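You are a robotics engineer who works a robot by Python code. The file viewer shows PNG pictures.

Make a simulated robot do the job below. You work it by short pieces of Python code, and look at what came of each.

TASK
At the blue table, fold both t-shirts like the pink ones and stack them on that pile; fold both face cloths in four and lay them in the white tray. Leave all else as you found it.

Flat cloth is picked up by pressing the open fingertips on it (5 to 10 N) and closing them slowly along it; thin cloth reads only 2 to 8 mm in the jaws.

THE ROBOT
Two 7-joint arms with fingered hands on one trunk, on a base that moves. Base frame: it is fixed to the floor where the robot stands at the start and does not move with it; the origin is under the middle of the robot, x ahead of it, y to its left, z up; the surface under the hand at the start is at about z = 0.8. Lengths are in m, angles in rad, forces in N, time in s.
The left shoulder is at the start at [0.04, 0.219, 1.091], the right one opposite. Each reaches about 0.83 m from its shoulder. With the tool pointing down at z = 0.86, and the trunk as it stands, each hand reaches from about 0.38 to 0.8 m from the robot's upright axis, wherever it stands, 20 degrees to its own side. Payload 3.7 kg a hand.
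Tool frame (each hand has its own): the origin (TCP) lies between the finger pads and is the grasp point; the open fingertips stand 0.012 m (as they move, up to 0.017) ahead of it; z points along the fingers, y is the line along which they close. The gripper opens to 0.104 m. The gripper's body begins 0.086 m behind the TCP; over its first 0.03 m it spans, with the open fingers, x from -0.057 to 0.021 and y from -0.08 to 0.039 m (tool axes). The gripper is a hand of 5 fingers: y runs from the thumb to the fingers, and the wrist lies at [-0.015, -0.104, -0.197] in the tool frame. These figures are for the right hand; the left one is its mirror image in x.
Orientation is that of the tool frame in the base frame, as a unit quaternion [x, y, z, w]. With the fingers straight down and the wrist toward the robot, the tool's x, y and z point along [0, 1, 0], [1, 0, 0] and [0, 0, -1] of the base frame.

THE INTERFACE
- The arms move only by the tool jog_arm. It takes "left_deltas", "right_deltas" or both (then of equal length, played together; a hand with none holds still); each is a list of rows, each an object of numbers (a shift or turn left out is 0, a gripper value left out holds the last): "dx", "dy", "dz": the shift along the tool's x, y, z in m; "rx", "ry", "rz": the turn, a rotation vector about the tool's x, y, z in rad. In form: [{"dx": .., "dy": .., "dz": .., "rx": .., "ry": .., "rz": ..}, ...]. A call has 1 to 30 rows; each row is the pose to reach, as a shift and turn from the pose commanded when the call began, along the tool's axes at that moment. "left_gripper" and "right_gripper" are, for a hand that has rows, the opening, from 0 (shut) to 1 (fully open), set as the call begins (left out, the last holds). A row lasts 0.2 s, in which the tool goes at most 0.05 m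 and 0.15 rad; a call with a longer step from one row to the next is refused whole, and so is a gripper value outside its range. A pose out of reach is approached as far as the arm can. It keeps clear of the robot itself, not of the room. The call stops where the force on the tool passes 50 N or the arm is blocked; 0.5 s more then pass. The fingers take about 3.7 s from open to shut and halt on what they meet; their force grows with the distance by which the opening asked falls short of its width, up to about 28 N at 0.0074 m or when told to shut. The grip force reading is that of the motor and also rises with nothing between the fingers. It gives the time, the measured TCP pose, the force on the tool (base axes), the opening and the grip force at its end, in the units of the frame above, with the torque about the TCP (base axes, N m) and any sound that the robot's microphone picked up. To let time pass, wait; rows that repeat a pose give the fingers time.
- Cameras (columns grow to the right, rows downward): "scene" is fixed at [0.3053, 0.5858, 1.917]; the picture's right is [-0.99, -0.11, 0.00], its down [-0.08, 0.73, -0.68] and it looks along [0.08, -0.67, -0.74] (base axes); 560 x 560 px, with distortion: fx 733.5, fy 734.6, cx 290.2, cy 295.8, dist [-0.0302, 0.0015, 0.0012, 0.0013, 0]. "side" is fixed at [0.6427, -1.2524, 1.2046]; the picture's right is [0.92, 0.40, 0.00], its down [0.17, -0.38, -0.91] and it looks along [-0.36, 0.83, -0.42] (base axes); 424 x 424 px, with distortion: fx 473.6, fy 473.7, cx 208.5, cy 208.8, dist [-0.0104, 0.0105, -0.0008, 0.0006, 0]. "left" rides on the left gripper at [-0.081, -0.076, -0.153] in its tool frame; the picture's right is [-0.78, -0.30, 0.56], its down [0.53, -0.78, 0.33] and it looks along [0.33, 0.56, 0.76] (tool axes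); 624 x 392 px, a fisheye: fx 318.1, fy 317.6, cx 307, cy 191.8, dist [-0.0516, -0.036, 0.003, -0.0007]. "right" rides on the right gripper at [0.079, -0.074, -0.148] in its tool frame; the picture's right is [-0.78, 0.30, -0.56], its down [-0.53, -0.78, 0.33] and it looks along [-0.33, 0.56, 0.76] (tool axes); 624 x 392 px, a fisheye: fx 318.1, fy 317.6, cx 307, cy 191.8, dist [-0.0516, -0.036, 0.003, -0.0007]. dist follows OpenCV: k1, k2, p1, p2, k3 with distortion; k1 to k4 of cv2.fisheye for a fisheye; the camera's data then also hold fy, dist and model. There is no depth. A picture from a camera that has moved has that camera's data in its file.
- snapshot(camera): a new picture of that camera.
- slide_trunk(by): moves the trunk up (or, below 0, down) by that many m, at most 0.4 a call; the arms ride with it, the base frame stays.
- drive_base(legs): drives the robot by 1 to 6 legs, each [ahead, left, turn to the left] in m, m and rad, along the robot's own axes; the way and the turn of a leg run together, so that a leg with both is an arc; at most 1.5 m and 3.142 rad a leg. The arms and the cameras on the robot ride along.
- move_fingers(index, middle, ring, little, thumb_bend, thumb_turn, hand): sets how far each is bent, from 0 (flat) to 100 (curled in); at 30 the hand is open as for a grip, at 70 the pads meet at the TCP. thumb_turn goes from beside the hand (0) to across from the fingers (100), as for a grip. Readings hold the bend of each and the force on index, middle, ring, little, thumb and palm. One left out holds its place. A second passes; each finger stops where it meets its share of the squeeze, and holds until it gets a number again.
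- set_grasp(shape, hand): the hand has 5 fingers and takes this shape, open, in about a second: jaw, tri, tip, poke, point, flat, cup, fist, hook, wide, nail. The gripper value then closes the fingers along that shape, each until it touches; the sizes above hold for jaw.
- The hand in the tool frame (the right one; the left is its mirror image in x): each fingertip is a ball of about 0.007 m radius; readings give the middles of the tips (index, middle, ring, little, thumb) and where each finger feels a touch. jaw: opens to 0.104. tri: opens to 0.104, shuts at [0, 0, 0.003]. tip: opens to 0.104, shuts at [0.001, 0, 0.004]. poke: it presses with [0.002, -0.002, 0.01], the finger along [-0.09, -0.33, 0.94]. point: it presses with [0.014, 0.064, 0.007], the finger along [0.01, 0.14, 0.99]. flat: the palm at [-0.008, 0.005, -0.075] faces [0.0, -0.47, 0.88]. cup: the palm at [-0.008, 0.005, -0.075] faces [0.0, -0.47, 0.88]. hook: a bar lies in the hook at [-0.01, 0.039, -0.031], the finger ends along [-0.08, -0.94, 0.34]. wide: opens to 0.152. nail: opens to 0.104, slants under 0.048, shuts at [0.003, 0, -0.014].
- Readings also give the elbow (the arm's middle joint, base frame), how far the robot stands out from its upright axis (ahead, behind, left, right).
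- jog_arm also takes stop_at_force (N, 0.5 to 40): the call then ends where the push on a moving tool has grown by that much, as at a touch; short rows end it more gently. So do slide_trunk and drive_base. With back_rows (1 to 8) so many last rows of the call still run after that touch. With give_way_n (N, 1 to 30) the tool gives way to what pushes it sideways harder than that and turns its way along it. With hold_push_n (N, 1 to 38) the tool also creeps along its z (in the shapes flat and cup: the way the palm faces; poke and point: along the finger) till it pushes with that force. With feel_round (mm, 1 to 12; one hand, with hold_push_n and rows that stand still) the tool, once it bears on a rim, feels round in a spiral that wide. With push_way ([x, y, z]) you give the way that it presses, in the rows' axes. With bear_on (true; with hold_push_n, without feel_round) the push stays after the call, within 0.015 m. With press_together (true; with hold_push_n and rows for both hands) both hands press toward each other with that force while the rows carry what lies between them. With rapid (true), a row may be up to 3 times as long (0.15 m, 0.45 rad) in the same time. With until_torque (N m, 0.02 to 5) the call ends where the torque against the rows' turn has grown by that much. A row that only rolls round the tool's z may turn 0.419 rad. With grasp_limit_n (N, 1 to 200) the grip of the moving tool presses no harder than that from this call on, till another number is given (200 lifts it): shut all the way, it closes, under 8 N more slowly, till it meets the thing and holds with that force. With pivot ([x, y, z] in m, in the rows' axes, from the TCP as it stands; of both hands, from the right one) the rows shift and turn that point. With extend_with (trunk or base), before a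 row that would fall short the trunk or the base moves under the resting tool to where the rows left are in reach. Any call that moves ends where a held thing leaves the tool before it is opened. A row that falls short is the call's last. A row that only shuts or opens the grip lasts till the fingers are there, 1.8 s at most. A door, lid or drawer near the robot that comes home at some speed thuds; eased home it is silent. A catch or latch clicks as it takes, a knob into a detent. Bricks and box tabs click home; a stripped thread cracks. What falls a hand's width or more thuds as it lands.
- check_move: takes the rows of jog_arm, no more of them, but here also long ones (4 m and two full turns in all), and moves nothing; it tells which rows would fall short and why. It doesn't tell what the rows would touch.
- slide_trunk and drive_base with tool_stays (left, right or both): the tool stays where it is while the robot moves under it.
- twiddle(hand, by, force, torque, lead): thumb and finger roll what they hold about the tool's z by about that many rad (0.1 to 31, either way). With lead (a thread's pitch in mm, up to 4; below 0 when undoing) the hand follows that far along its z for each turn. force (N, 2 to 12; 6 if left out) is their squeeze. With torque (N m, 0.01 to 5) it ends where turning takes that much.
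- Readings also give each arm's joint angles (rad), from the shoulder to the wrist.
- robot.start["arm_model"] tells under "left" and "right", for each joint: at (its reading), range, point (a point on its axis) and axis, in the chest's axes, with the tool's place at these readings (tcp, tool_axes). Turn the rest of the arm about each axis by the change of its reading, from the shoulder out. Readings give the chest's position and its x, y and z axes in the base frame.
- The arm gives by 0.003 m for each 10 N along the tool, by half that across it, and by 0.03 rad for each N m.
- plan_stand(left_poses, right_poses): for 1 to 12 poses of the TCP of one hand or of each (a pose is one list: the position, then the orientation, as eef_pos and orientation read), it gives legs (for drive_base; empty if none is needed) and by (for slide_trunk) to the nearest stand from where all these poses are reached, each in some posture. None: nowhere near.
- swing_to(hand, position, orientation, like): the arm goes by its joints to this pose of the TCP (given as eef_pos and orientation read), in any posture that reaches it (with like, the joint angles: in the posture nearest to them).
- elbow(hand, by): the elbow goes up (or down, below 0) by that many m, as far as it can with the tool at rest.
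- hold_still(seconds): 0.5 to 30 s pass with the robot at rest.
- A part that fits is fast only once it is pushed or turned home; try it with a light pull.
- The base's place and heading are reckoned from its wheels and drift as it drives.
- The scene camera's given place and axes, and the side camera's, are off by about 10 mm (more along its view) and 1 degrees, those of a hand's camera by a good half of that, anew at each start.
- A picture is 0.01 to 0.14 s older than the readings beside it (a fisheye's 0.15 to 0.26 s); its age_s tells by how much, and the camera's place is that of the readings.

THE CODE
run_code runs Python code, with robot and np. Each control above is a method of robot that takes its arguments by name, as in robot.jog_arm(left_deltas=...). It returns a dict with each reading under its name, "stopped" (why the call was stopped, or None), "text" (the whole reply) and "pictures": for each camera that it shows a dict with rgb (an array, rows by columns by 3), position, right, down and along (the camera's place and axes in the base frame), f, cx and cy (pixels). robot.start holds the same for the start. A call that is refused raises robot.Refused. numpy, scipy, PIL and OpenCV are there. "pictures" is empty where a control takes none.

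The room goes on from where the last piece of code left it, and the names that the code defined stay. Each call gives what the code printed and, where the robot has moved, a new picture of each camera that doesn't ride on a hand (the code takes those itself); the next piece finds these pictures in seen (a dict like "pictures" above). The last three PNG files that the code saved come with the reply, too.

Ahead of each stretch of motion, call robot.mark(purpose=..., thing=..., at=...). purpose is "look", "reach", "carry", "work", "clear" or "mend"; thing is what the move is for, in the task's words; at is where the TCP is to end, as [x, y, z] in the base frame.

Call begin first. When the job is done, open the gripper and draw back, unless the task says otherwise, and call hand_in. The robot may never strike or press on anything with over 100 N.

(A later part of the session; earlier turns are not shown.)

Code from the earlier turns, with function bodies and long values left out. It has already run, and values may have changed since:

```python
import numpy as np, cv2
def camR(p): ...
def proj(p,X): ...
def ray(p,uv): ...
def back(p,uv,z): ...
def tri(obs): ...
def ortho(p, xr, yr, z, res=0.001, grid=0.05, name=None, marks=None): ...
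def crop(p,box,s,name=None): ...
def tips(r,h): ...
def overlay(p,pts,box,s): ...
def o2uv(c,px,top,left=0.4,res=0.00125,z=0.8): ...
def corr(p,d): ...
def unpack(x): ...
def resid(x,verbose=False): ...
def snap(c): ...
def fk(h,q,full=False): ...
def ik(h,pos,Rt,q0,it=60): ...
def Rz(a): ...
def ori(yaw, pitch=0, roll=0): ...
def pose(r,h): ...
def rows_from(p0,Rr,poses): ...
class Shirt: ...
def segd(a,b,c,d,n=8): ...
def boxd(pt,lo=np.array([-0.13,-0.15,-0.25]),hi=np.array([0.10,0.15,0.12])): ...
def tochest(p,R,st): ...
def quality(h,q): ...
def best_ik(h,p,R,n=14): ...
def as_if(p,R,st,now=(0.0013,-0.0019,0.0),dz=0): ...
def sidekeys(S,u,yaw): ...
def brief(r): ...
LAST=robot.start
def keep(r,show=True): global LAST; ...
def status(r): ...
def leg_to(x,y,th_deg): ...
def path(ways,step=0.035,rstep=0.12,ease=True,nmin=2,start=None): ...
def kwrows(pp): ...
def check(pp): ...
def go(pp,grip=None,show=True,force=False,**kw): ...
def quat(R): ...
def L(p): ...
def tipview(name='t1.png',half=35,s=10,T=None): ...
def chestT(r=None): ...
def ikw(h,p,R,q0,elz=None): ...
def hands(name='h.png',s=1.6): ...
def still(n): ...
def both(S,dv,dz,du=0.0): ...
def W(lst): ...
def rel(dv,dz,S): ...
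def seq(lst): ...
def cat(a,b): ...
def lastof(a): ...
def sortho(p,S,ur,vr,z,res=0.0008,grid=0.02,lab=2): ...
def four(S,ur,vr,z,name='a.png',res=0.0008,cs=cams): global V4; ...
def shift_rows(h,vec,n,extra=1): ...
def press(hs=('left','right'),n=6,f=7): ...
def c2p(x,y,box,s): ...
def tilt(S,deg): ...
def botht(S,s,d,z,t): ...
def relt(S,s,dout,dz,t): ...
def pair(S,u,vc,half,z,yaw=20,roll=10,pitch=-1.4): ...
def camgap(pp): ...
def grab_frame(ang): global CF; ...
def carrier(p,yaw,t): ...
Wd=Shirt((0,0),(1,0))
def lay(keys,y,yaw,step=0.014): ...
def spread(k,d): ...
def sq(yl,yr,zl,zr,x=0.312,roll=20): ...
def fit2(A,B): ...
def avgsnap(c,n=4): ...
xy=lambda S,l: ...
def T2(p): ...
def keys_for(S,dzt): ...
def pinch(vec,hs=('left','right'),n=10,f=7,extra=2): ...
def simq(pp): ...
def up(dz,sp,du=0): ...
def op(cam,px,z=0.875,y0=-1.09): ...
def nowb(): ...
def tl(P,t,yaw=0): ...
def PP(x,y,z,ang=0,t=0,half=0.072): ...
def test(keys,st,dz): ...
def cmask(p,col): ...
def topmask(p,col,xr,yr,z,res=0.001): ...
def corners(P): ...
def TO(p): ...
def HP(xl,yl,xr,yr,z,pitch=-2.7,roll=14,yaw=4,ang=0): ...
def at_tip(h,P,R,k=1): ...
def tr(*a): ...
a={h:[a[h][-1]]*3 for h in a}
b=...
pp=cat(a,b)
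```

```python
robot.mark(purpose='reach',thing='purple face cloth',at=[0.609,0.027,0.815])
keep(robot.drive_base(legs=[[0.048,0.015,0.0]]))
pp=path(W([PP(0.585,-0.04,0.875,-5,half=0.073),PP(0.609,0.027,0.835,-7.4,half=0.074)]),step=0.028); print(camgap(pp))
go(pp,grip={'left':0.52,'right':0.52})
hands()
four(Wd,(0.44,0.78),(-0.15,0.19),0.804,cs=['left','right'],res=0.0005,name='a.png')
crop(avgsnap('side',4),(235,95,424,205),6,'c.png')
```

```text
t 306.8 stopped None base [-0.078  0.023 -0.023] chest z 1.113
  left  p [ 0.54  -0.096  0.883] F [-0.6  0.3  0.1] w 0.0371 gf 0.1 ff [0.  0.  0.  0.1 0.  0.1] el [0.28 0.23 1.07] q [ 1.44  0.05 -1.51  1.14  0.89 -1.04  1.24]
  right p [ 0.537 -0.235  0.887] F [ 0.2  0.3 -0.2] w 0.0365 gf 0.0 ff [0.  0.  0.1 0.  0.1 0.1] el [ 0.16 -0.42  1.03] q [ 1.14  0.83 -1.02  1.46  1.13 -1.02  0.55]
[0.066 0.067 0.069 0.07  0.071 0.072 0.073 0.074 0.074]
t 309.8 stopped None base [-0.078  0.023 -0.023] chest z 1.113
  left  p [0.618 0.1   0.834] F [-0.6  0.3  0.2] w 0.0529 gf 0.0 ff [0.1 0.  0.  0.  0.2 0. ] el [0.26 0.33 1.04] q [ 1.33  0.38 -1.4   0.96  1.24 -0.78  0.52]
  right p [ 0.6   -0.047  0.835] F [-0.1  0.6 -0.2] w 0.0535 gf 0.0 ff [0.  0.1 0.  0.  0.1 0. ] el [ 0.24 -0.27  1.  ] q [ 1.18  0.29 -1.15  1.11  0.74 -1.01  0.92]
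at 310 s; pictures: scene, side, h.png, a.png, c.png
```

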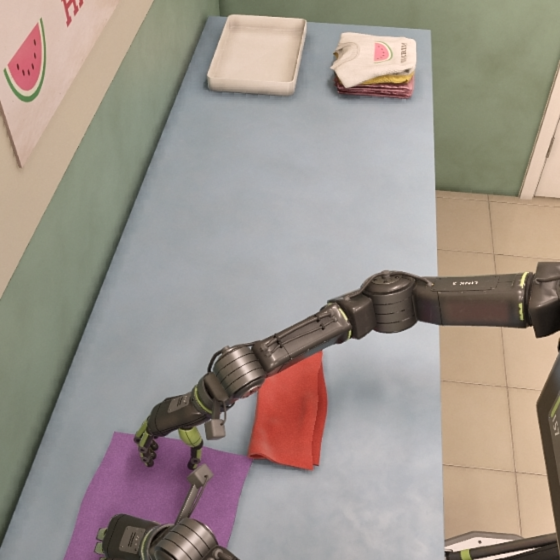

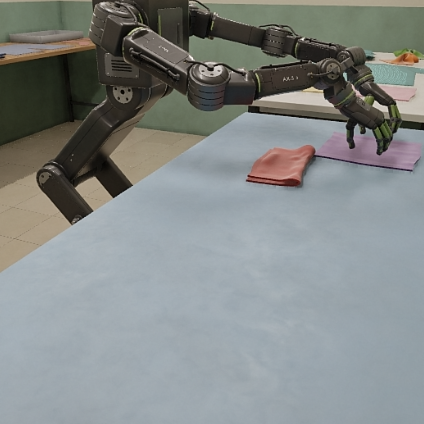

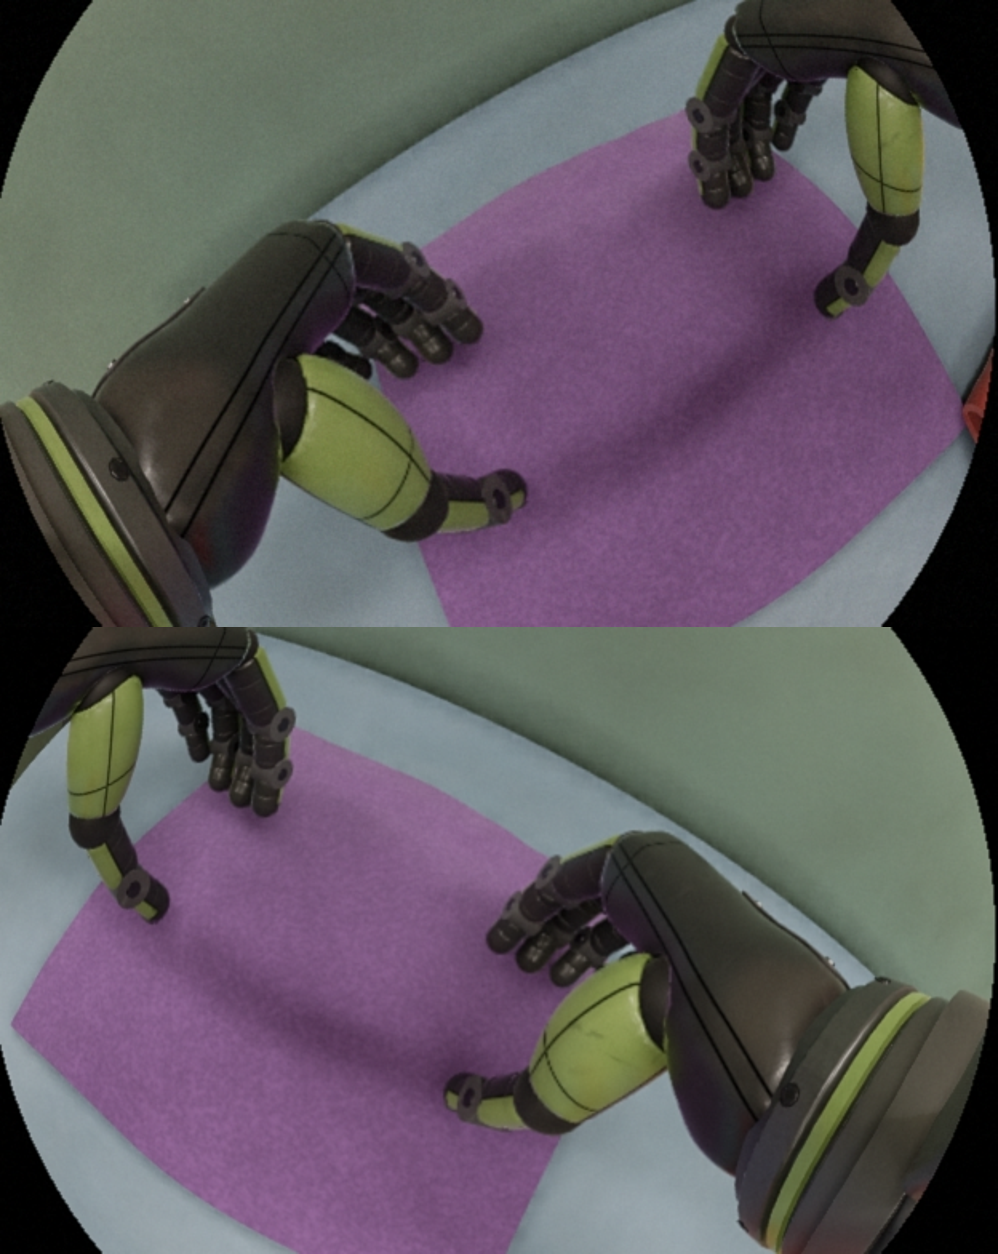

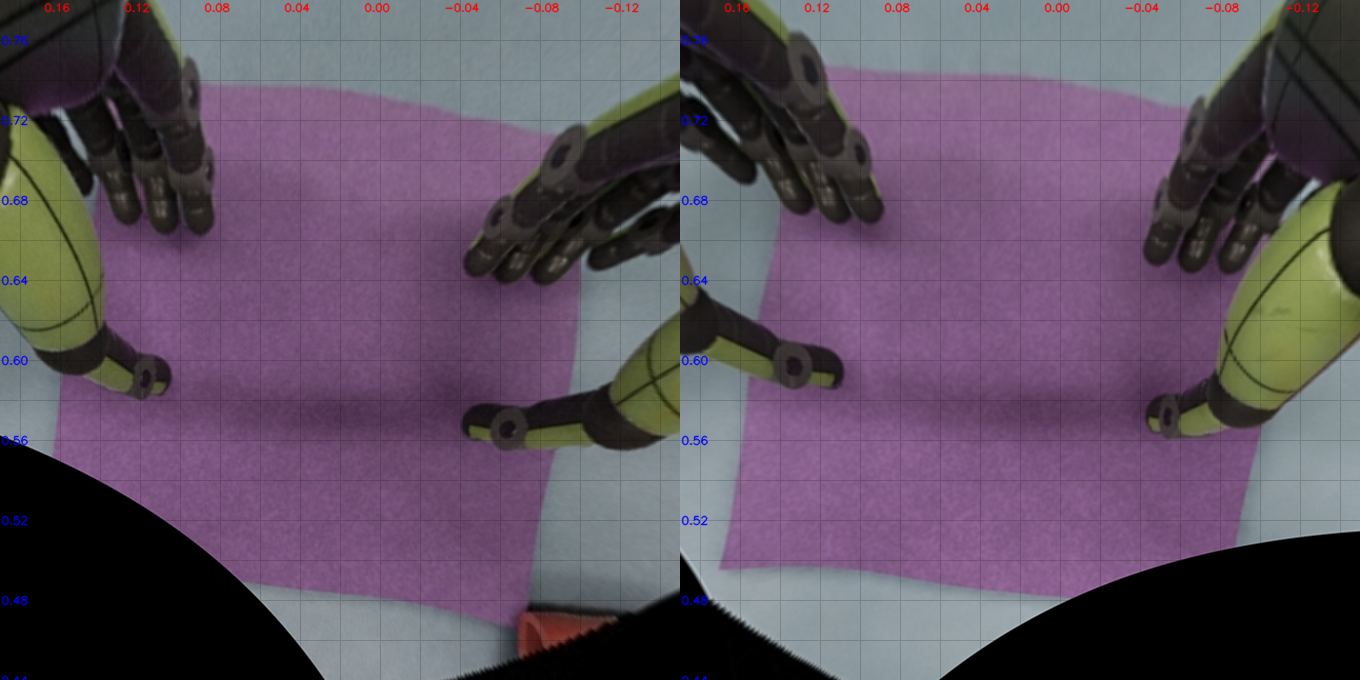

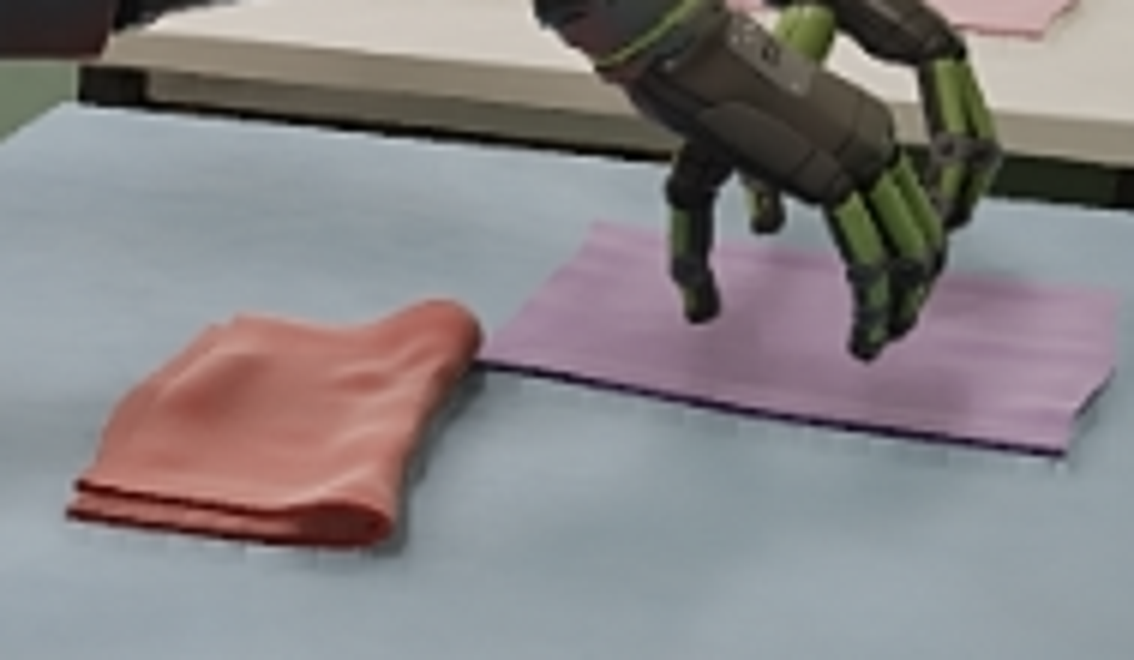

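```python
press(n=9,f=7)
pinch(np.zeros(3),n=10,f=7)
print(LAST['left_fingertips'],LAST['right_fingertips'])
hands()
four(Wd,(0.44,0.78),(-0.15,0.19),0.804,cs=['left','right'],res=0.0005,name='a.png')
crop(avgsnap('side',4),(235,95,424,205),6,'c.png')
```

```text
t 311.9 stopped None base [-0.078  0.023 -0.023] chest z 1.113
  left  p [0.618 0.094 0.814] F [-1.1  1.7  5.7] w 0.0533 gf 0.1 ff [0.  0.  0.  0.1 0.1 0. ] el [0.26 0.32 1.03] q [ 1.29  0.34 -1.4   0.91  1.23 -0.74  0.51]
  right p [ 0.601 -0.042  0.817] F [-0.7 -0.7  5.9] w 0.0540 gf 0.1 ff [0.  0.  0.  0.1 0.1 0. ] el [ 0.24 -0.27  1.  ] q [ 1.16  0.26 -1.16  1.05  0.72 -0.96  0.92]
{'left': [0.05, -0.03, 0.03], 'right': [-0.18, 0.02, -0.06]}
t 317.1 stopped None base [-0.078  0.023 -0.023] chest z 1.113
  left  p [0.618 0.093 0.815] F [-1.8  0.1  7.3] w 0.0000 gf 28.0 ff [0.  0.  0.1 0.  0.  0. ] el [0.26 0.32 1.03] q [ 1.29  0.34 -1.39  0.9   1.23 -0.74  0.5 ]
  right p [ 0.601 -0.04   0.817] F [-0.5  1.5  7.6] w 0.0000 gf 27.9 ff [0.  0.  0.  0.1 0.  0.1] el [ 0.24 -0.26  1.  ] q [ 1.16  0.25 -1.16  1.05  0.72 -0.96  0.92]
[[-0.007, 0.0046, 0.005], [0.0096, 0.0041, 0.0039], [0.0264, 0.0005, 0.0003], [0.0432, 0.0012, -0.0117], [-0.0012, -0.0118, 0.004]] [[0.0057, 0.0001, 0.0034], [-0.012, -0.0011, 0.004], [-0.0271, -0.0014, -0.0006], [-0.0417, 0.0012, -0.012], [-0.0003, -0.0161, 0.0031]]
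at 317 s; pictures: scene, side, h.png, a.png, c.png
```

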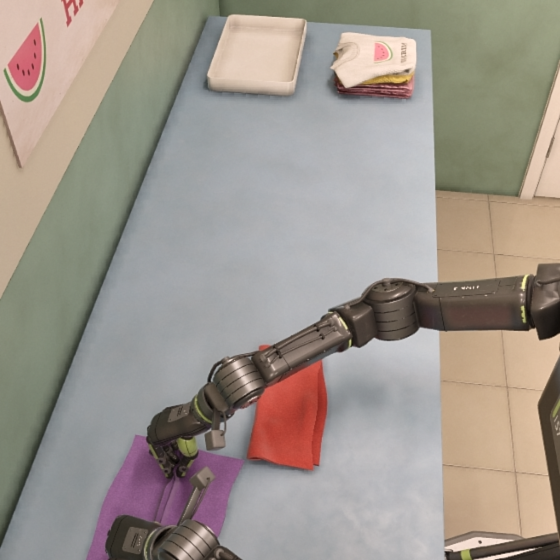

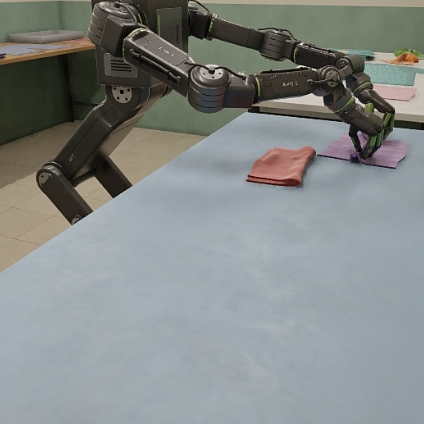

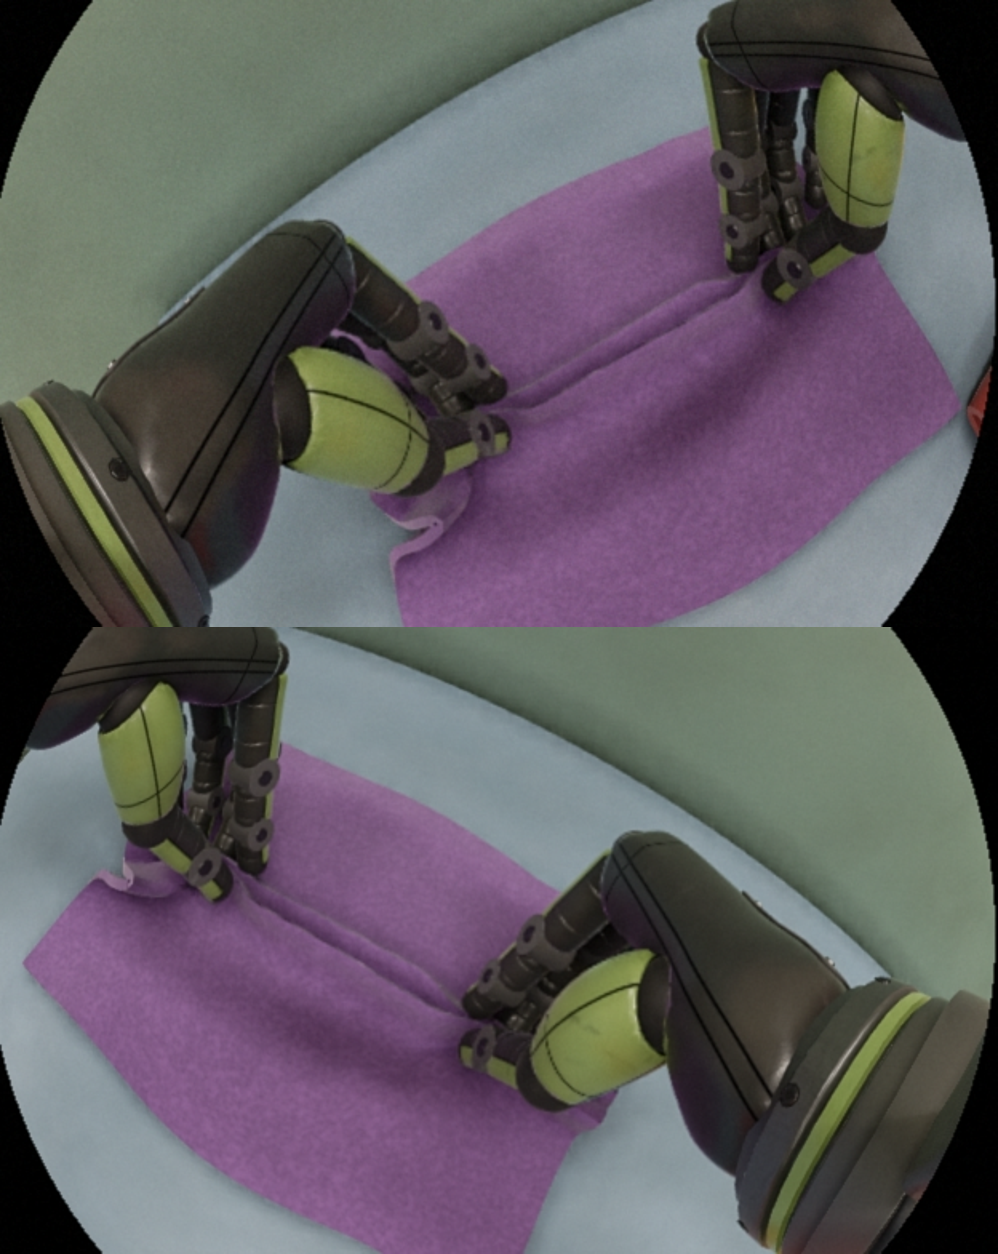

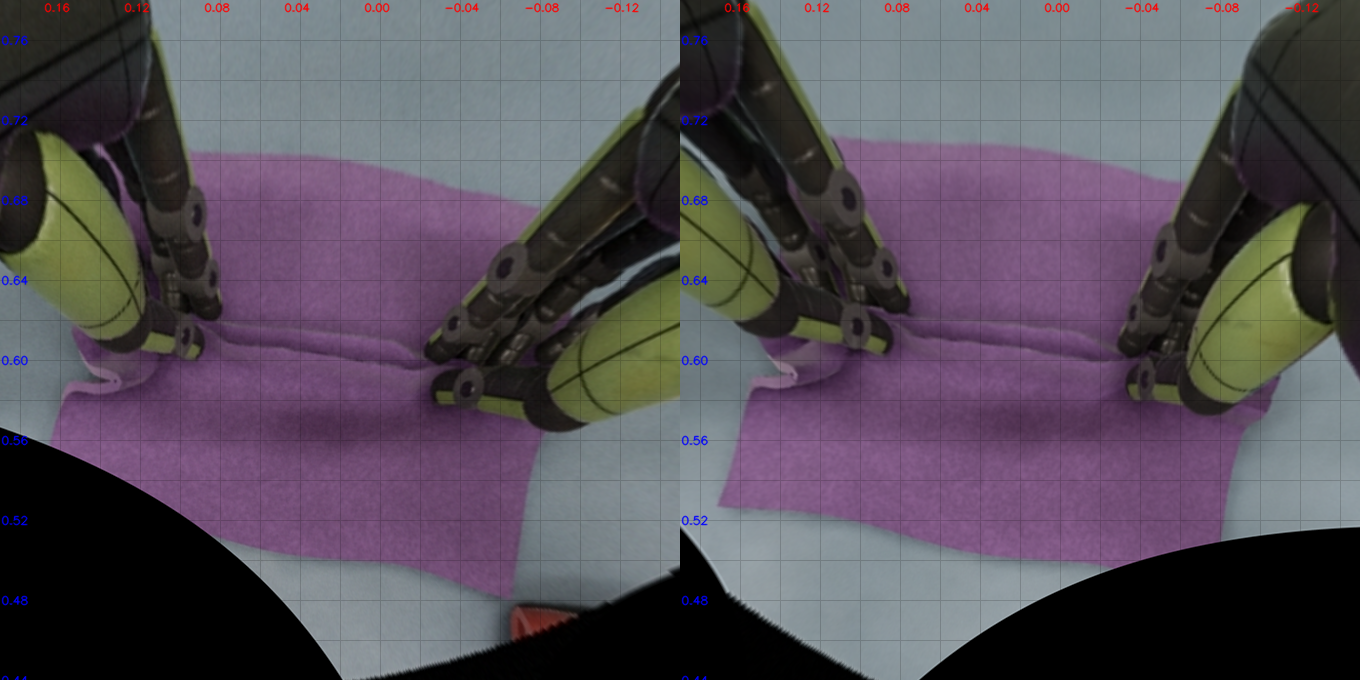

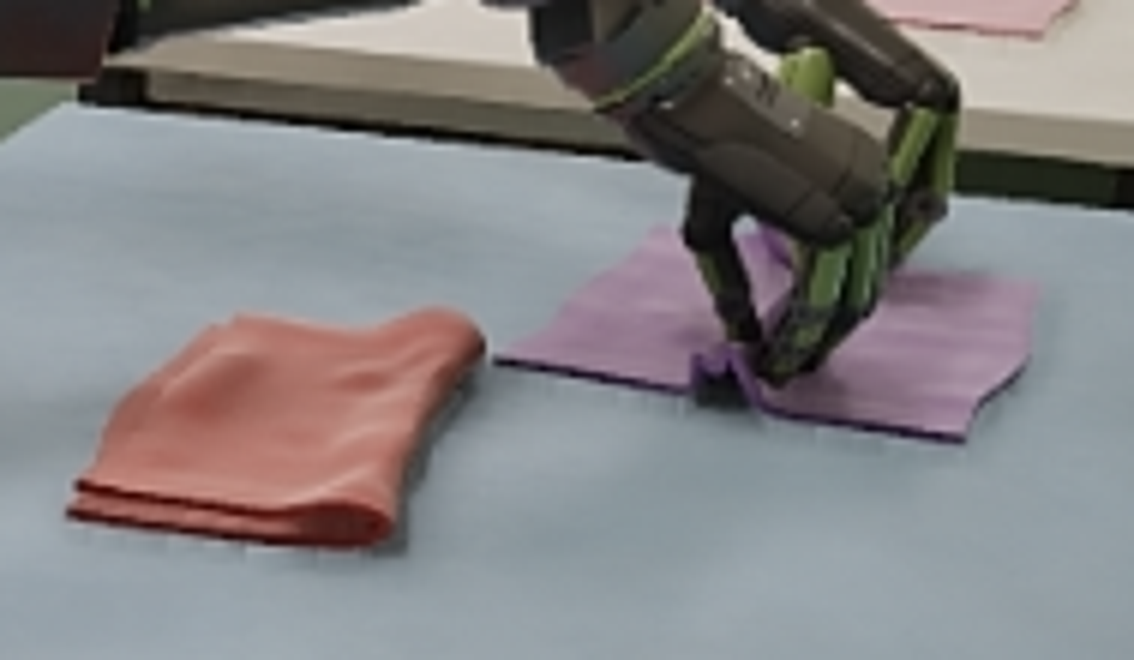

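```python
grab_frame(-7.4)
robot.mark(purpose='work',thing='purple face cloth',at=[0.49,0.12,0.89])
pp=path(W([carrier([0.609,0.027,0.84],-7.4,0),carrier([0.609,0.03,0.905],-7.4,0),carrier([0.607,0.06,0.945],-6,0),carrier([0.60,0.11,0.943],-3,0),carrier([0.575,0.12,0.917],-2,2),carrier([0.535,0.12,0.895],-2,5),carrier([0.49,0.12,0.888],-2,8)]),step=0.016)
print(len(pp['left']),check(pp))
go(pp)
hands()
crop(avgsnap('side',4),(235,75,424,205),6,'c.png')
four(Wd,(0.36,0.64),(-0.04,0.28),0.806,cs=['left','right','scene'],res=0.0006,name='a.png')
```

```text
mid [0.61  0.027 0.816]
21 [('every row is in reach', '')]
t 322.3 stopped None base [-0.078  0.023 -0.023] chest z 1.113
  left  p [0.492 0.188 0.883] F [-0.5 -0.3 -0.2] w 0.0000 gf 27.7 ff [0.1 0.  0.  0.  0.1 0. ] el [0.17 0.48 1.05] q [ 1.25  0.95 -1.37  1.86  0.82 -0.87  1.08]
  right p [0.488 0.053 0.884] F [ 0.   1.3 -0.1] w 0.0000 gf 28.0 ff [0.  0.  0.  0.1 0.1 0. ] el [ 0.24 -0.28  0.99] q [ 1.14  0.3  -1.23  1.67  0.48 -1.28  1.27]
at 322 s; pictures: scene, side, h.png, c.png, a.png
```

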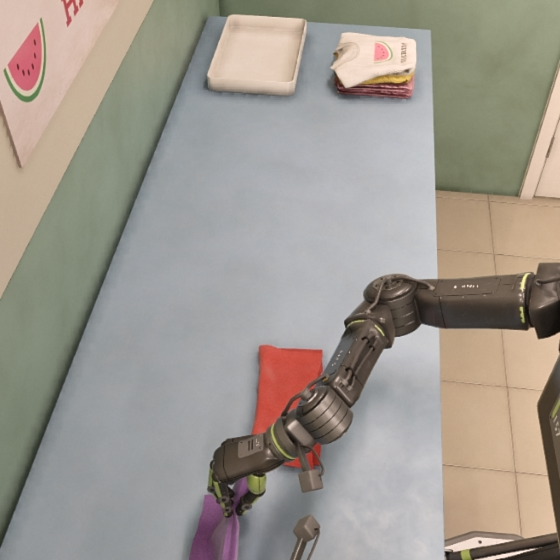

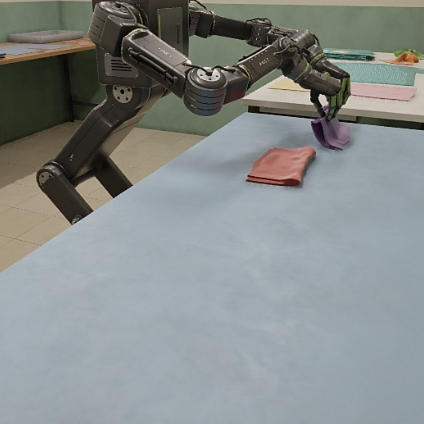

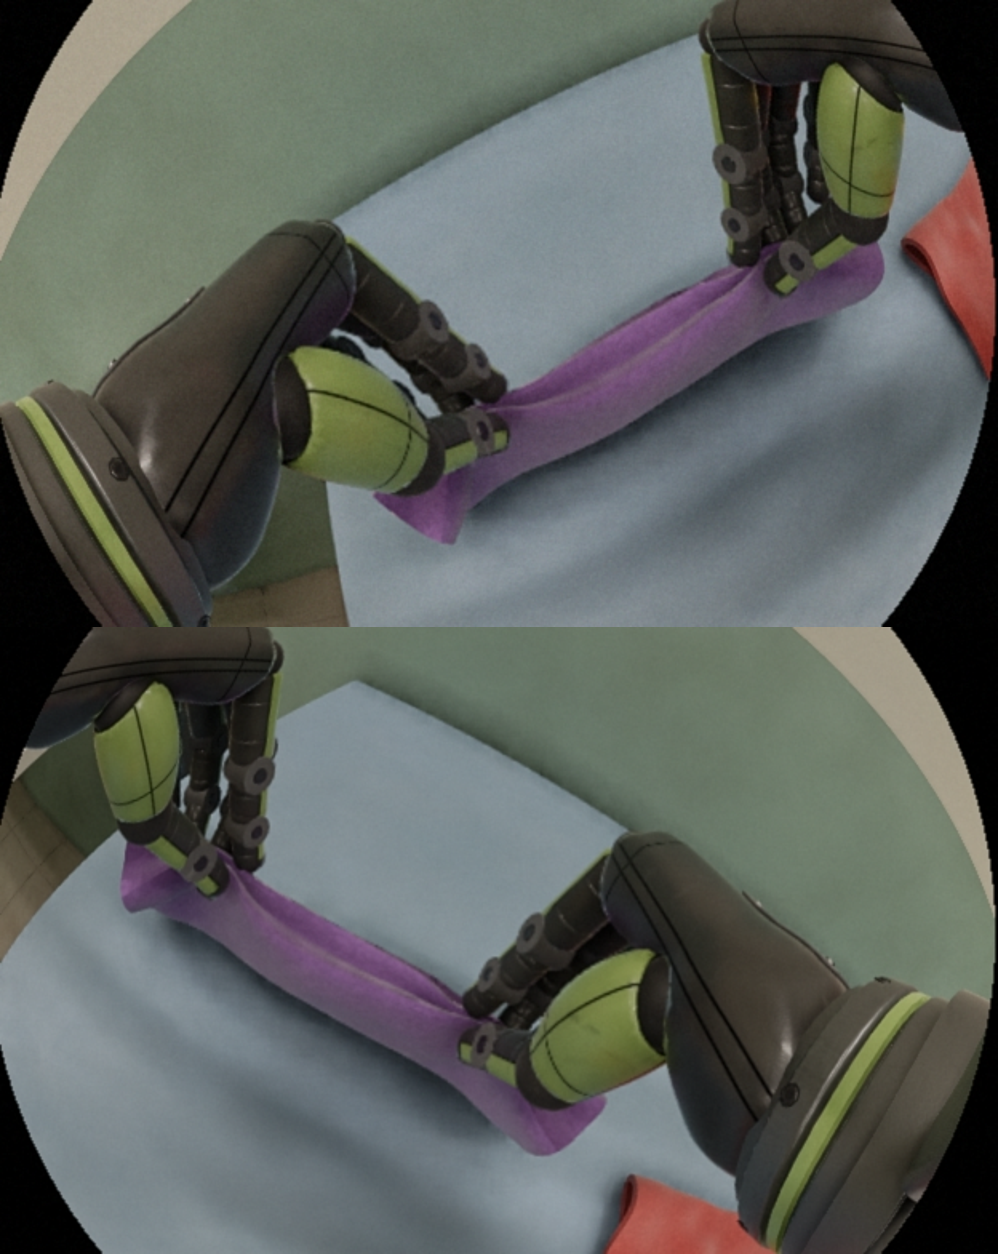

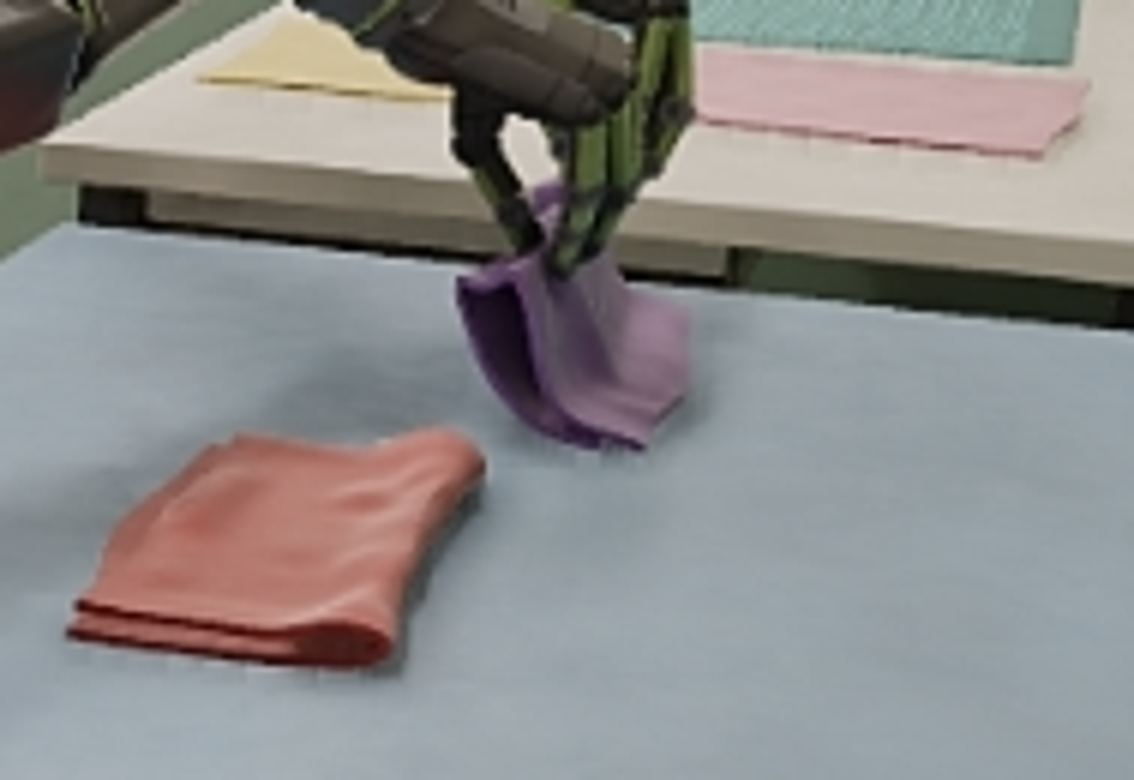

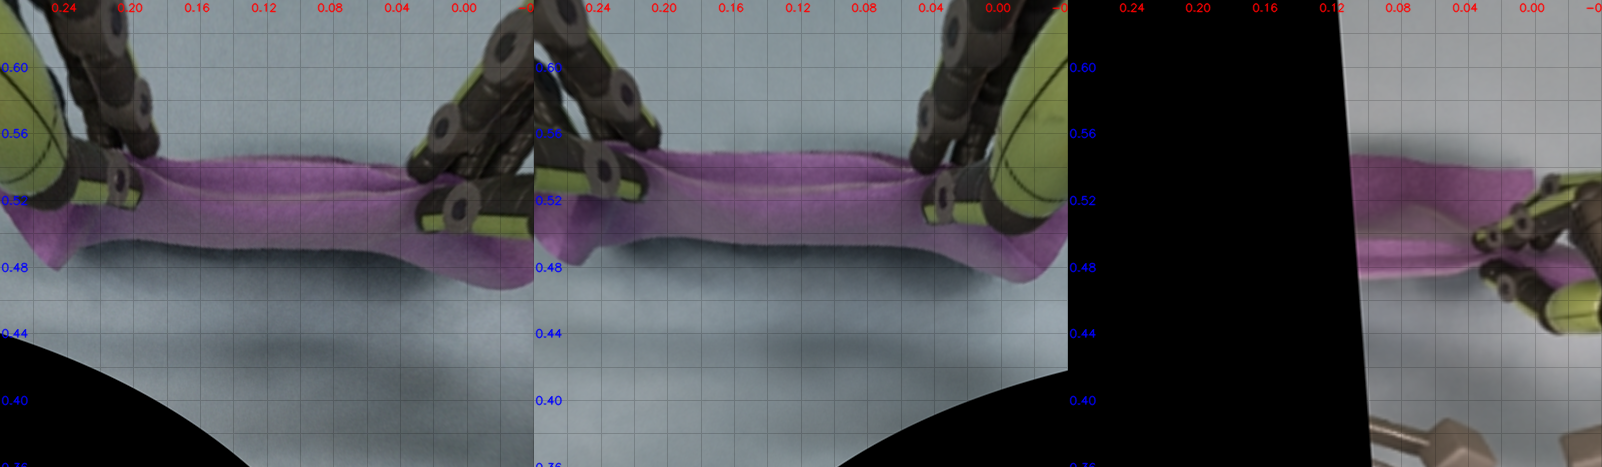

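```python
robot.mark(purpose='work',thing='purple face cloth',at=[0.435,0.12,0.832])
pp=lay([(0.462,0.864,18),(0.436,0.834,30)],0.12,-2,step=0.012)
for h,o in simq(pp).items(): print(h,o[-1])
go(pp)
print(tips(LAST,'left'),tips(LAST,'right'))
hands()
crop(avgsnap('side',4),(265,105,385,175),9,'c.png')
four(Wd,(0.36,0.64),(-0.04,0.28),0.808,cs=['left','right','scene'],res=0.0006,name='a.png')
```

```text
left (array([ 0.765,  1.049, -1.268,  2.103, -0.219, -0.765,  1.629]), array([0.101, 0.508, 0.99 ]), np.float64(3.1298202931374196e-05))
right (array([ 0.893,  0.383, -1.435,  1.918, -0.257, -1.263,  1.555]), array([ 0.19 , -0.299,  0.927]), np.float64(6.719376612680947e-06))
t 325.1 stopped None base [-0.078  0.023 -0.023] chest z 1.113
  left  p [0.44  0.187 0.833] F [-0.6 -0.8  0.4] w 0.0000 gf 28.1 ff [0.  0.  0.1 0.  0.  0. ] el [0.1  0.51 0.99] q [ 0.77  1.05 -1.27  2.1  -0.21 -0.76  1.63]
  right p [0.432 0.053 0.835] F [-0.3  1.5  0.3] w 0.0000 gf 28.1 ff [0.  0.1 0.  0.1 0.  0. ] el [ 0.19 -0.3   0.93] q [ 0.9   0.38 -1.44  1.92 -0.26 -1.27  1.56]
[[0.445 0.177 0.834]
 [0.447 0.199 0.83 ]
 [0.446 0.212 0.828]
 [0.445 0.231 0.836]
 [0.432 0.184 0.825]] [[0.435 0.059 0.834]
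 [0.437 0.042 0.829]
 [0.436 0.026 0.83 ]
 [0.434 0.009 0.839]
 [0.421 0.055 0.827]]
at 326 s; pictures: scene, side, h.png, c.png, a.png
```

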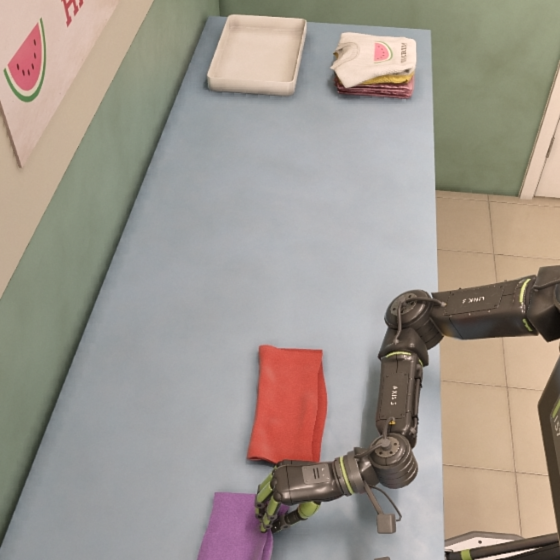

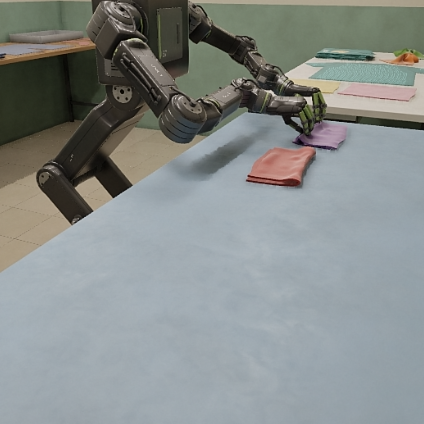

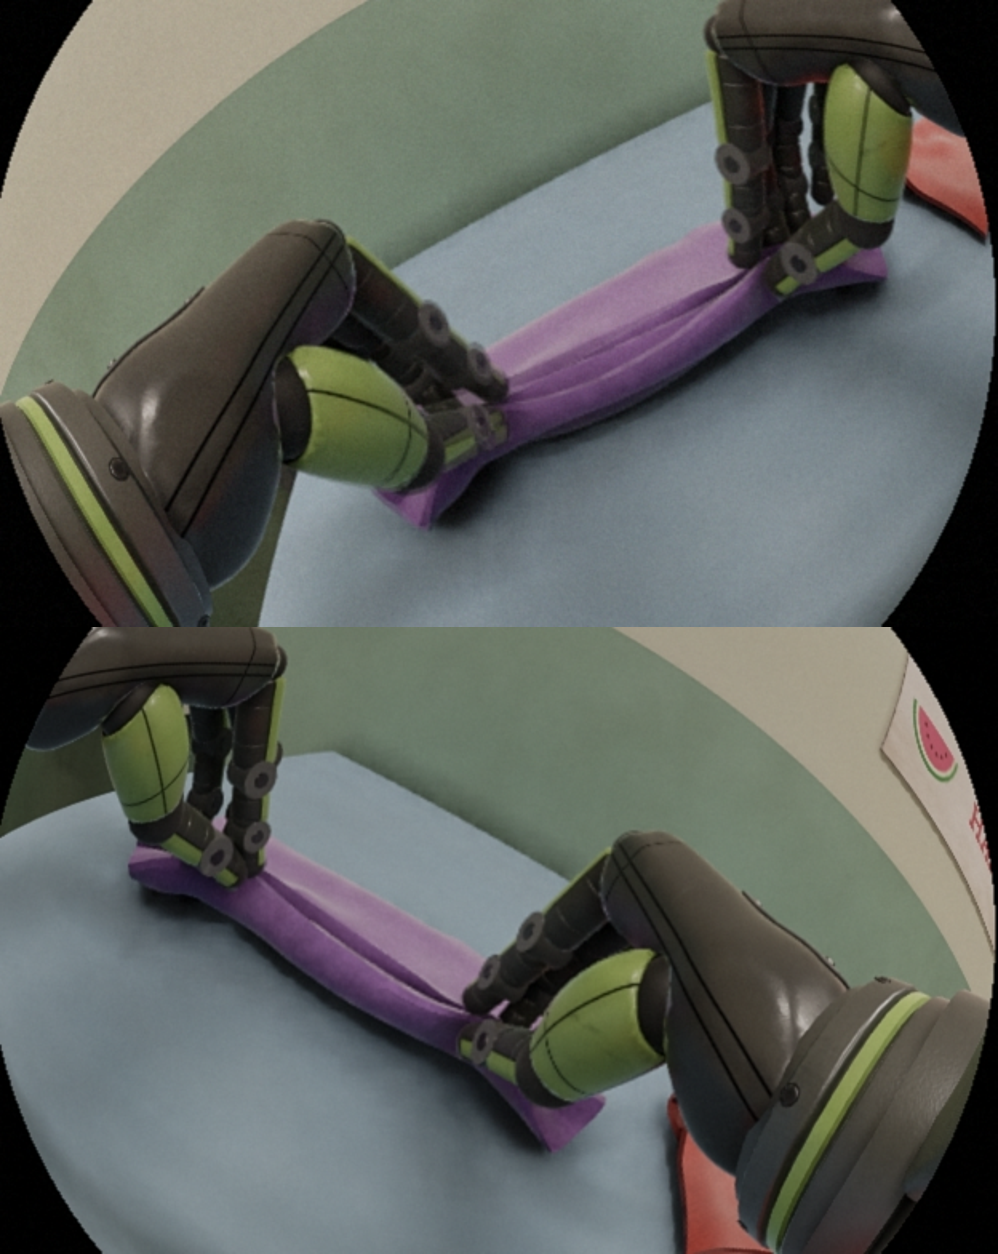

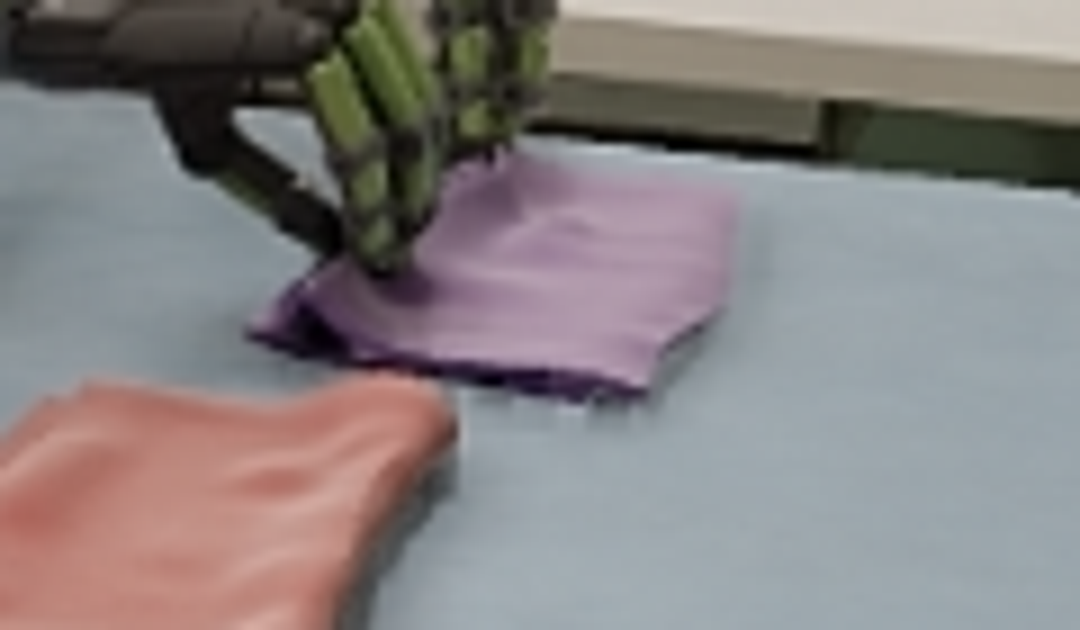

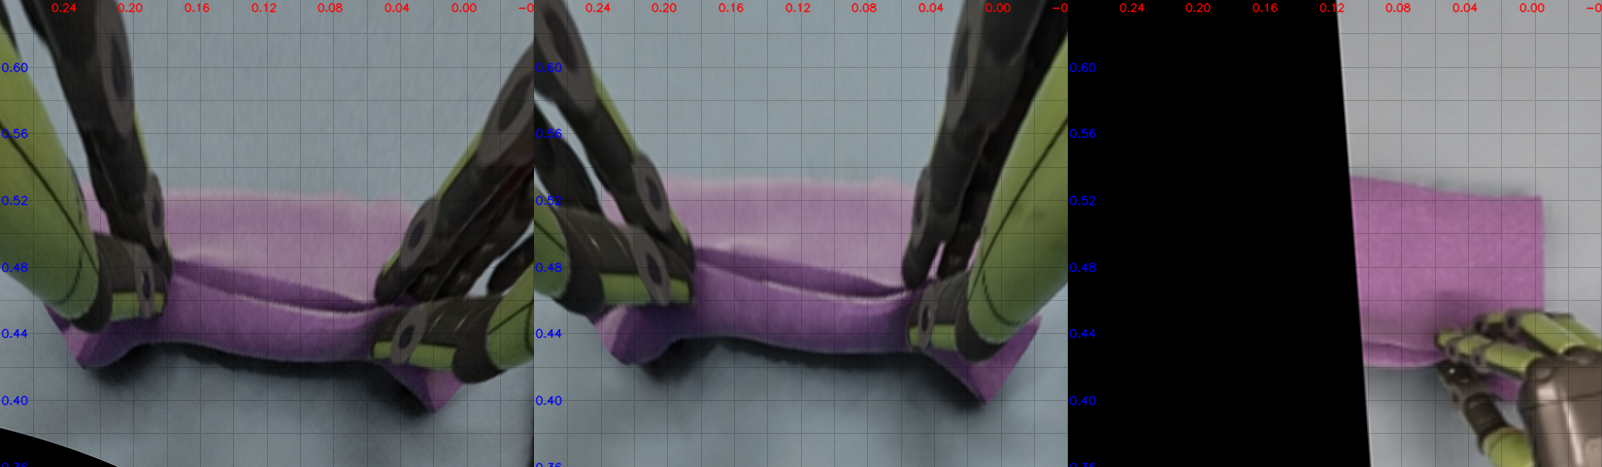

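```python
robot.mark(purpose='clear',thing='purple face cloth',at=[0.40,0.12,0.89])
a=lay([(0.434,0.834,29)],0.12,-2)
a={h:[a[h][-1]]*3 for h in a}
b=path(W([carrier([0.418,0.12,0.835],-2,24),carrier([0.395,0.12,0.84],-2,15),carrier([0.385,0.115,0.885],-2,4)]),step=0.01,start=lastof(a))
pp=cat(a,b); print(check(pp))
go(pp,grip={'left':0.35,'right':0.35})
hands()
crop(avgsnap('side',4),(235,105,385,195),8,'c.png')
four(Wd,(0.33,0.61),(-0.04,0.28),0.808,cs=['left','right','scene'],res=0.0006,name='a.png')
```

```text
[('every row is in reach', '')]
t 329.5 stopped None base [-0.078  0.023 -0.023] chest z 1.114
  left  p [0.388 0.182 0.884] F [-0.7 -0.1  0. ] w 0.0373 gf 0.0 ff [0. 0. 0. 0. 0. 0.] el [0.12 0.51 1.05] q [ 1.14  1.1  -1.28  2.23  0.74 -1.05  1.25]
  right p [0.383 0.048 0.886] F [-0.1  0.7 -0.2] w 0.0362 gf 0.1 ff [0.  0.  0.  0.  0.1 0. ] el [ 0.22 -0.29  0.96] q [ 1.03  0.35 -1.2   2.04  0.44 -1.56  1.39]
at 329 s; pictures: scene, side, h.png, c.png, a.png
```

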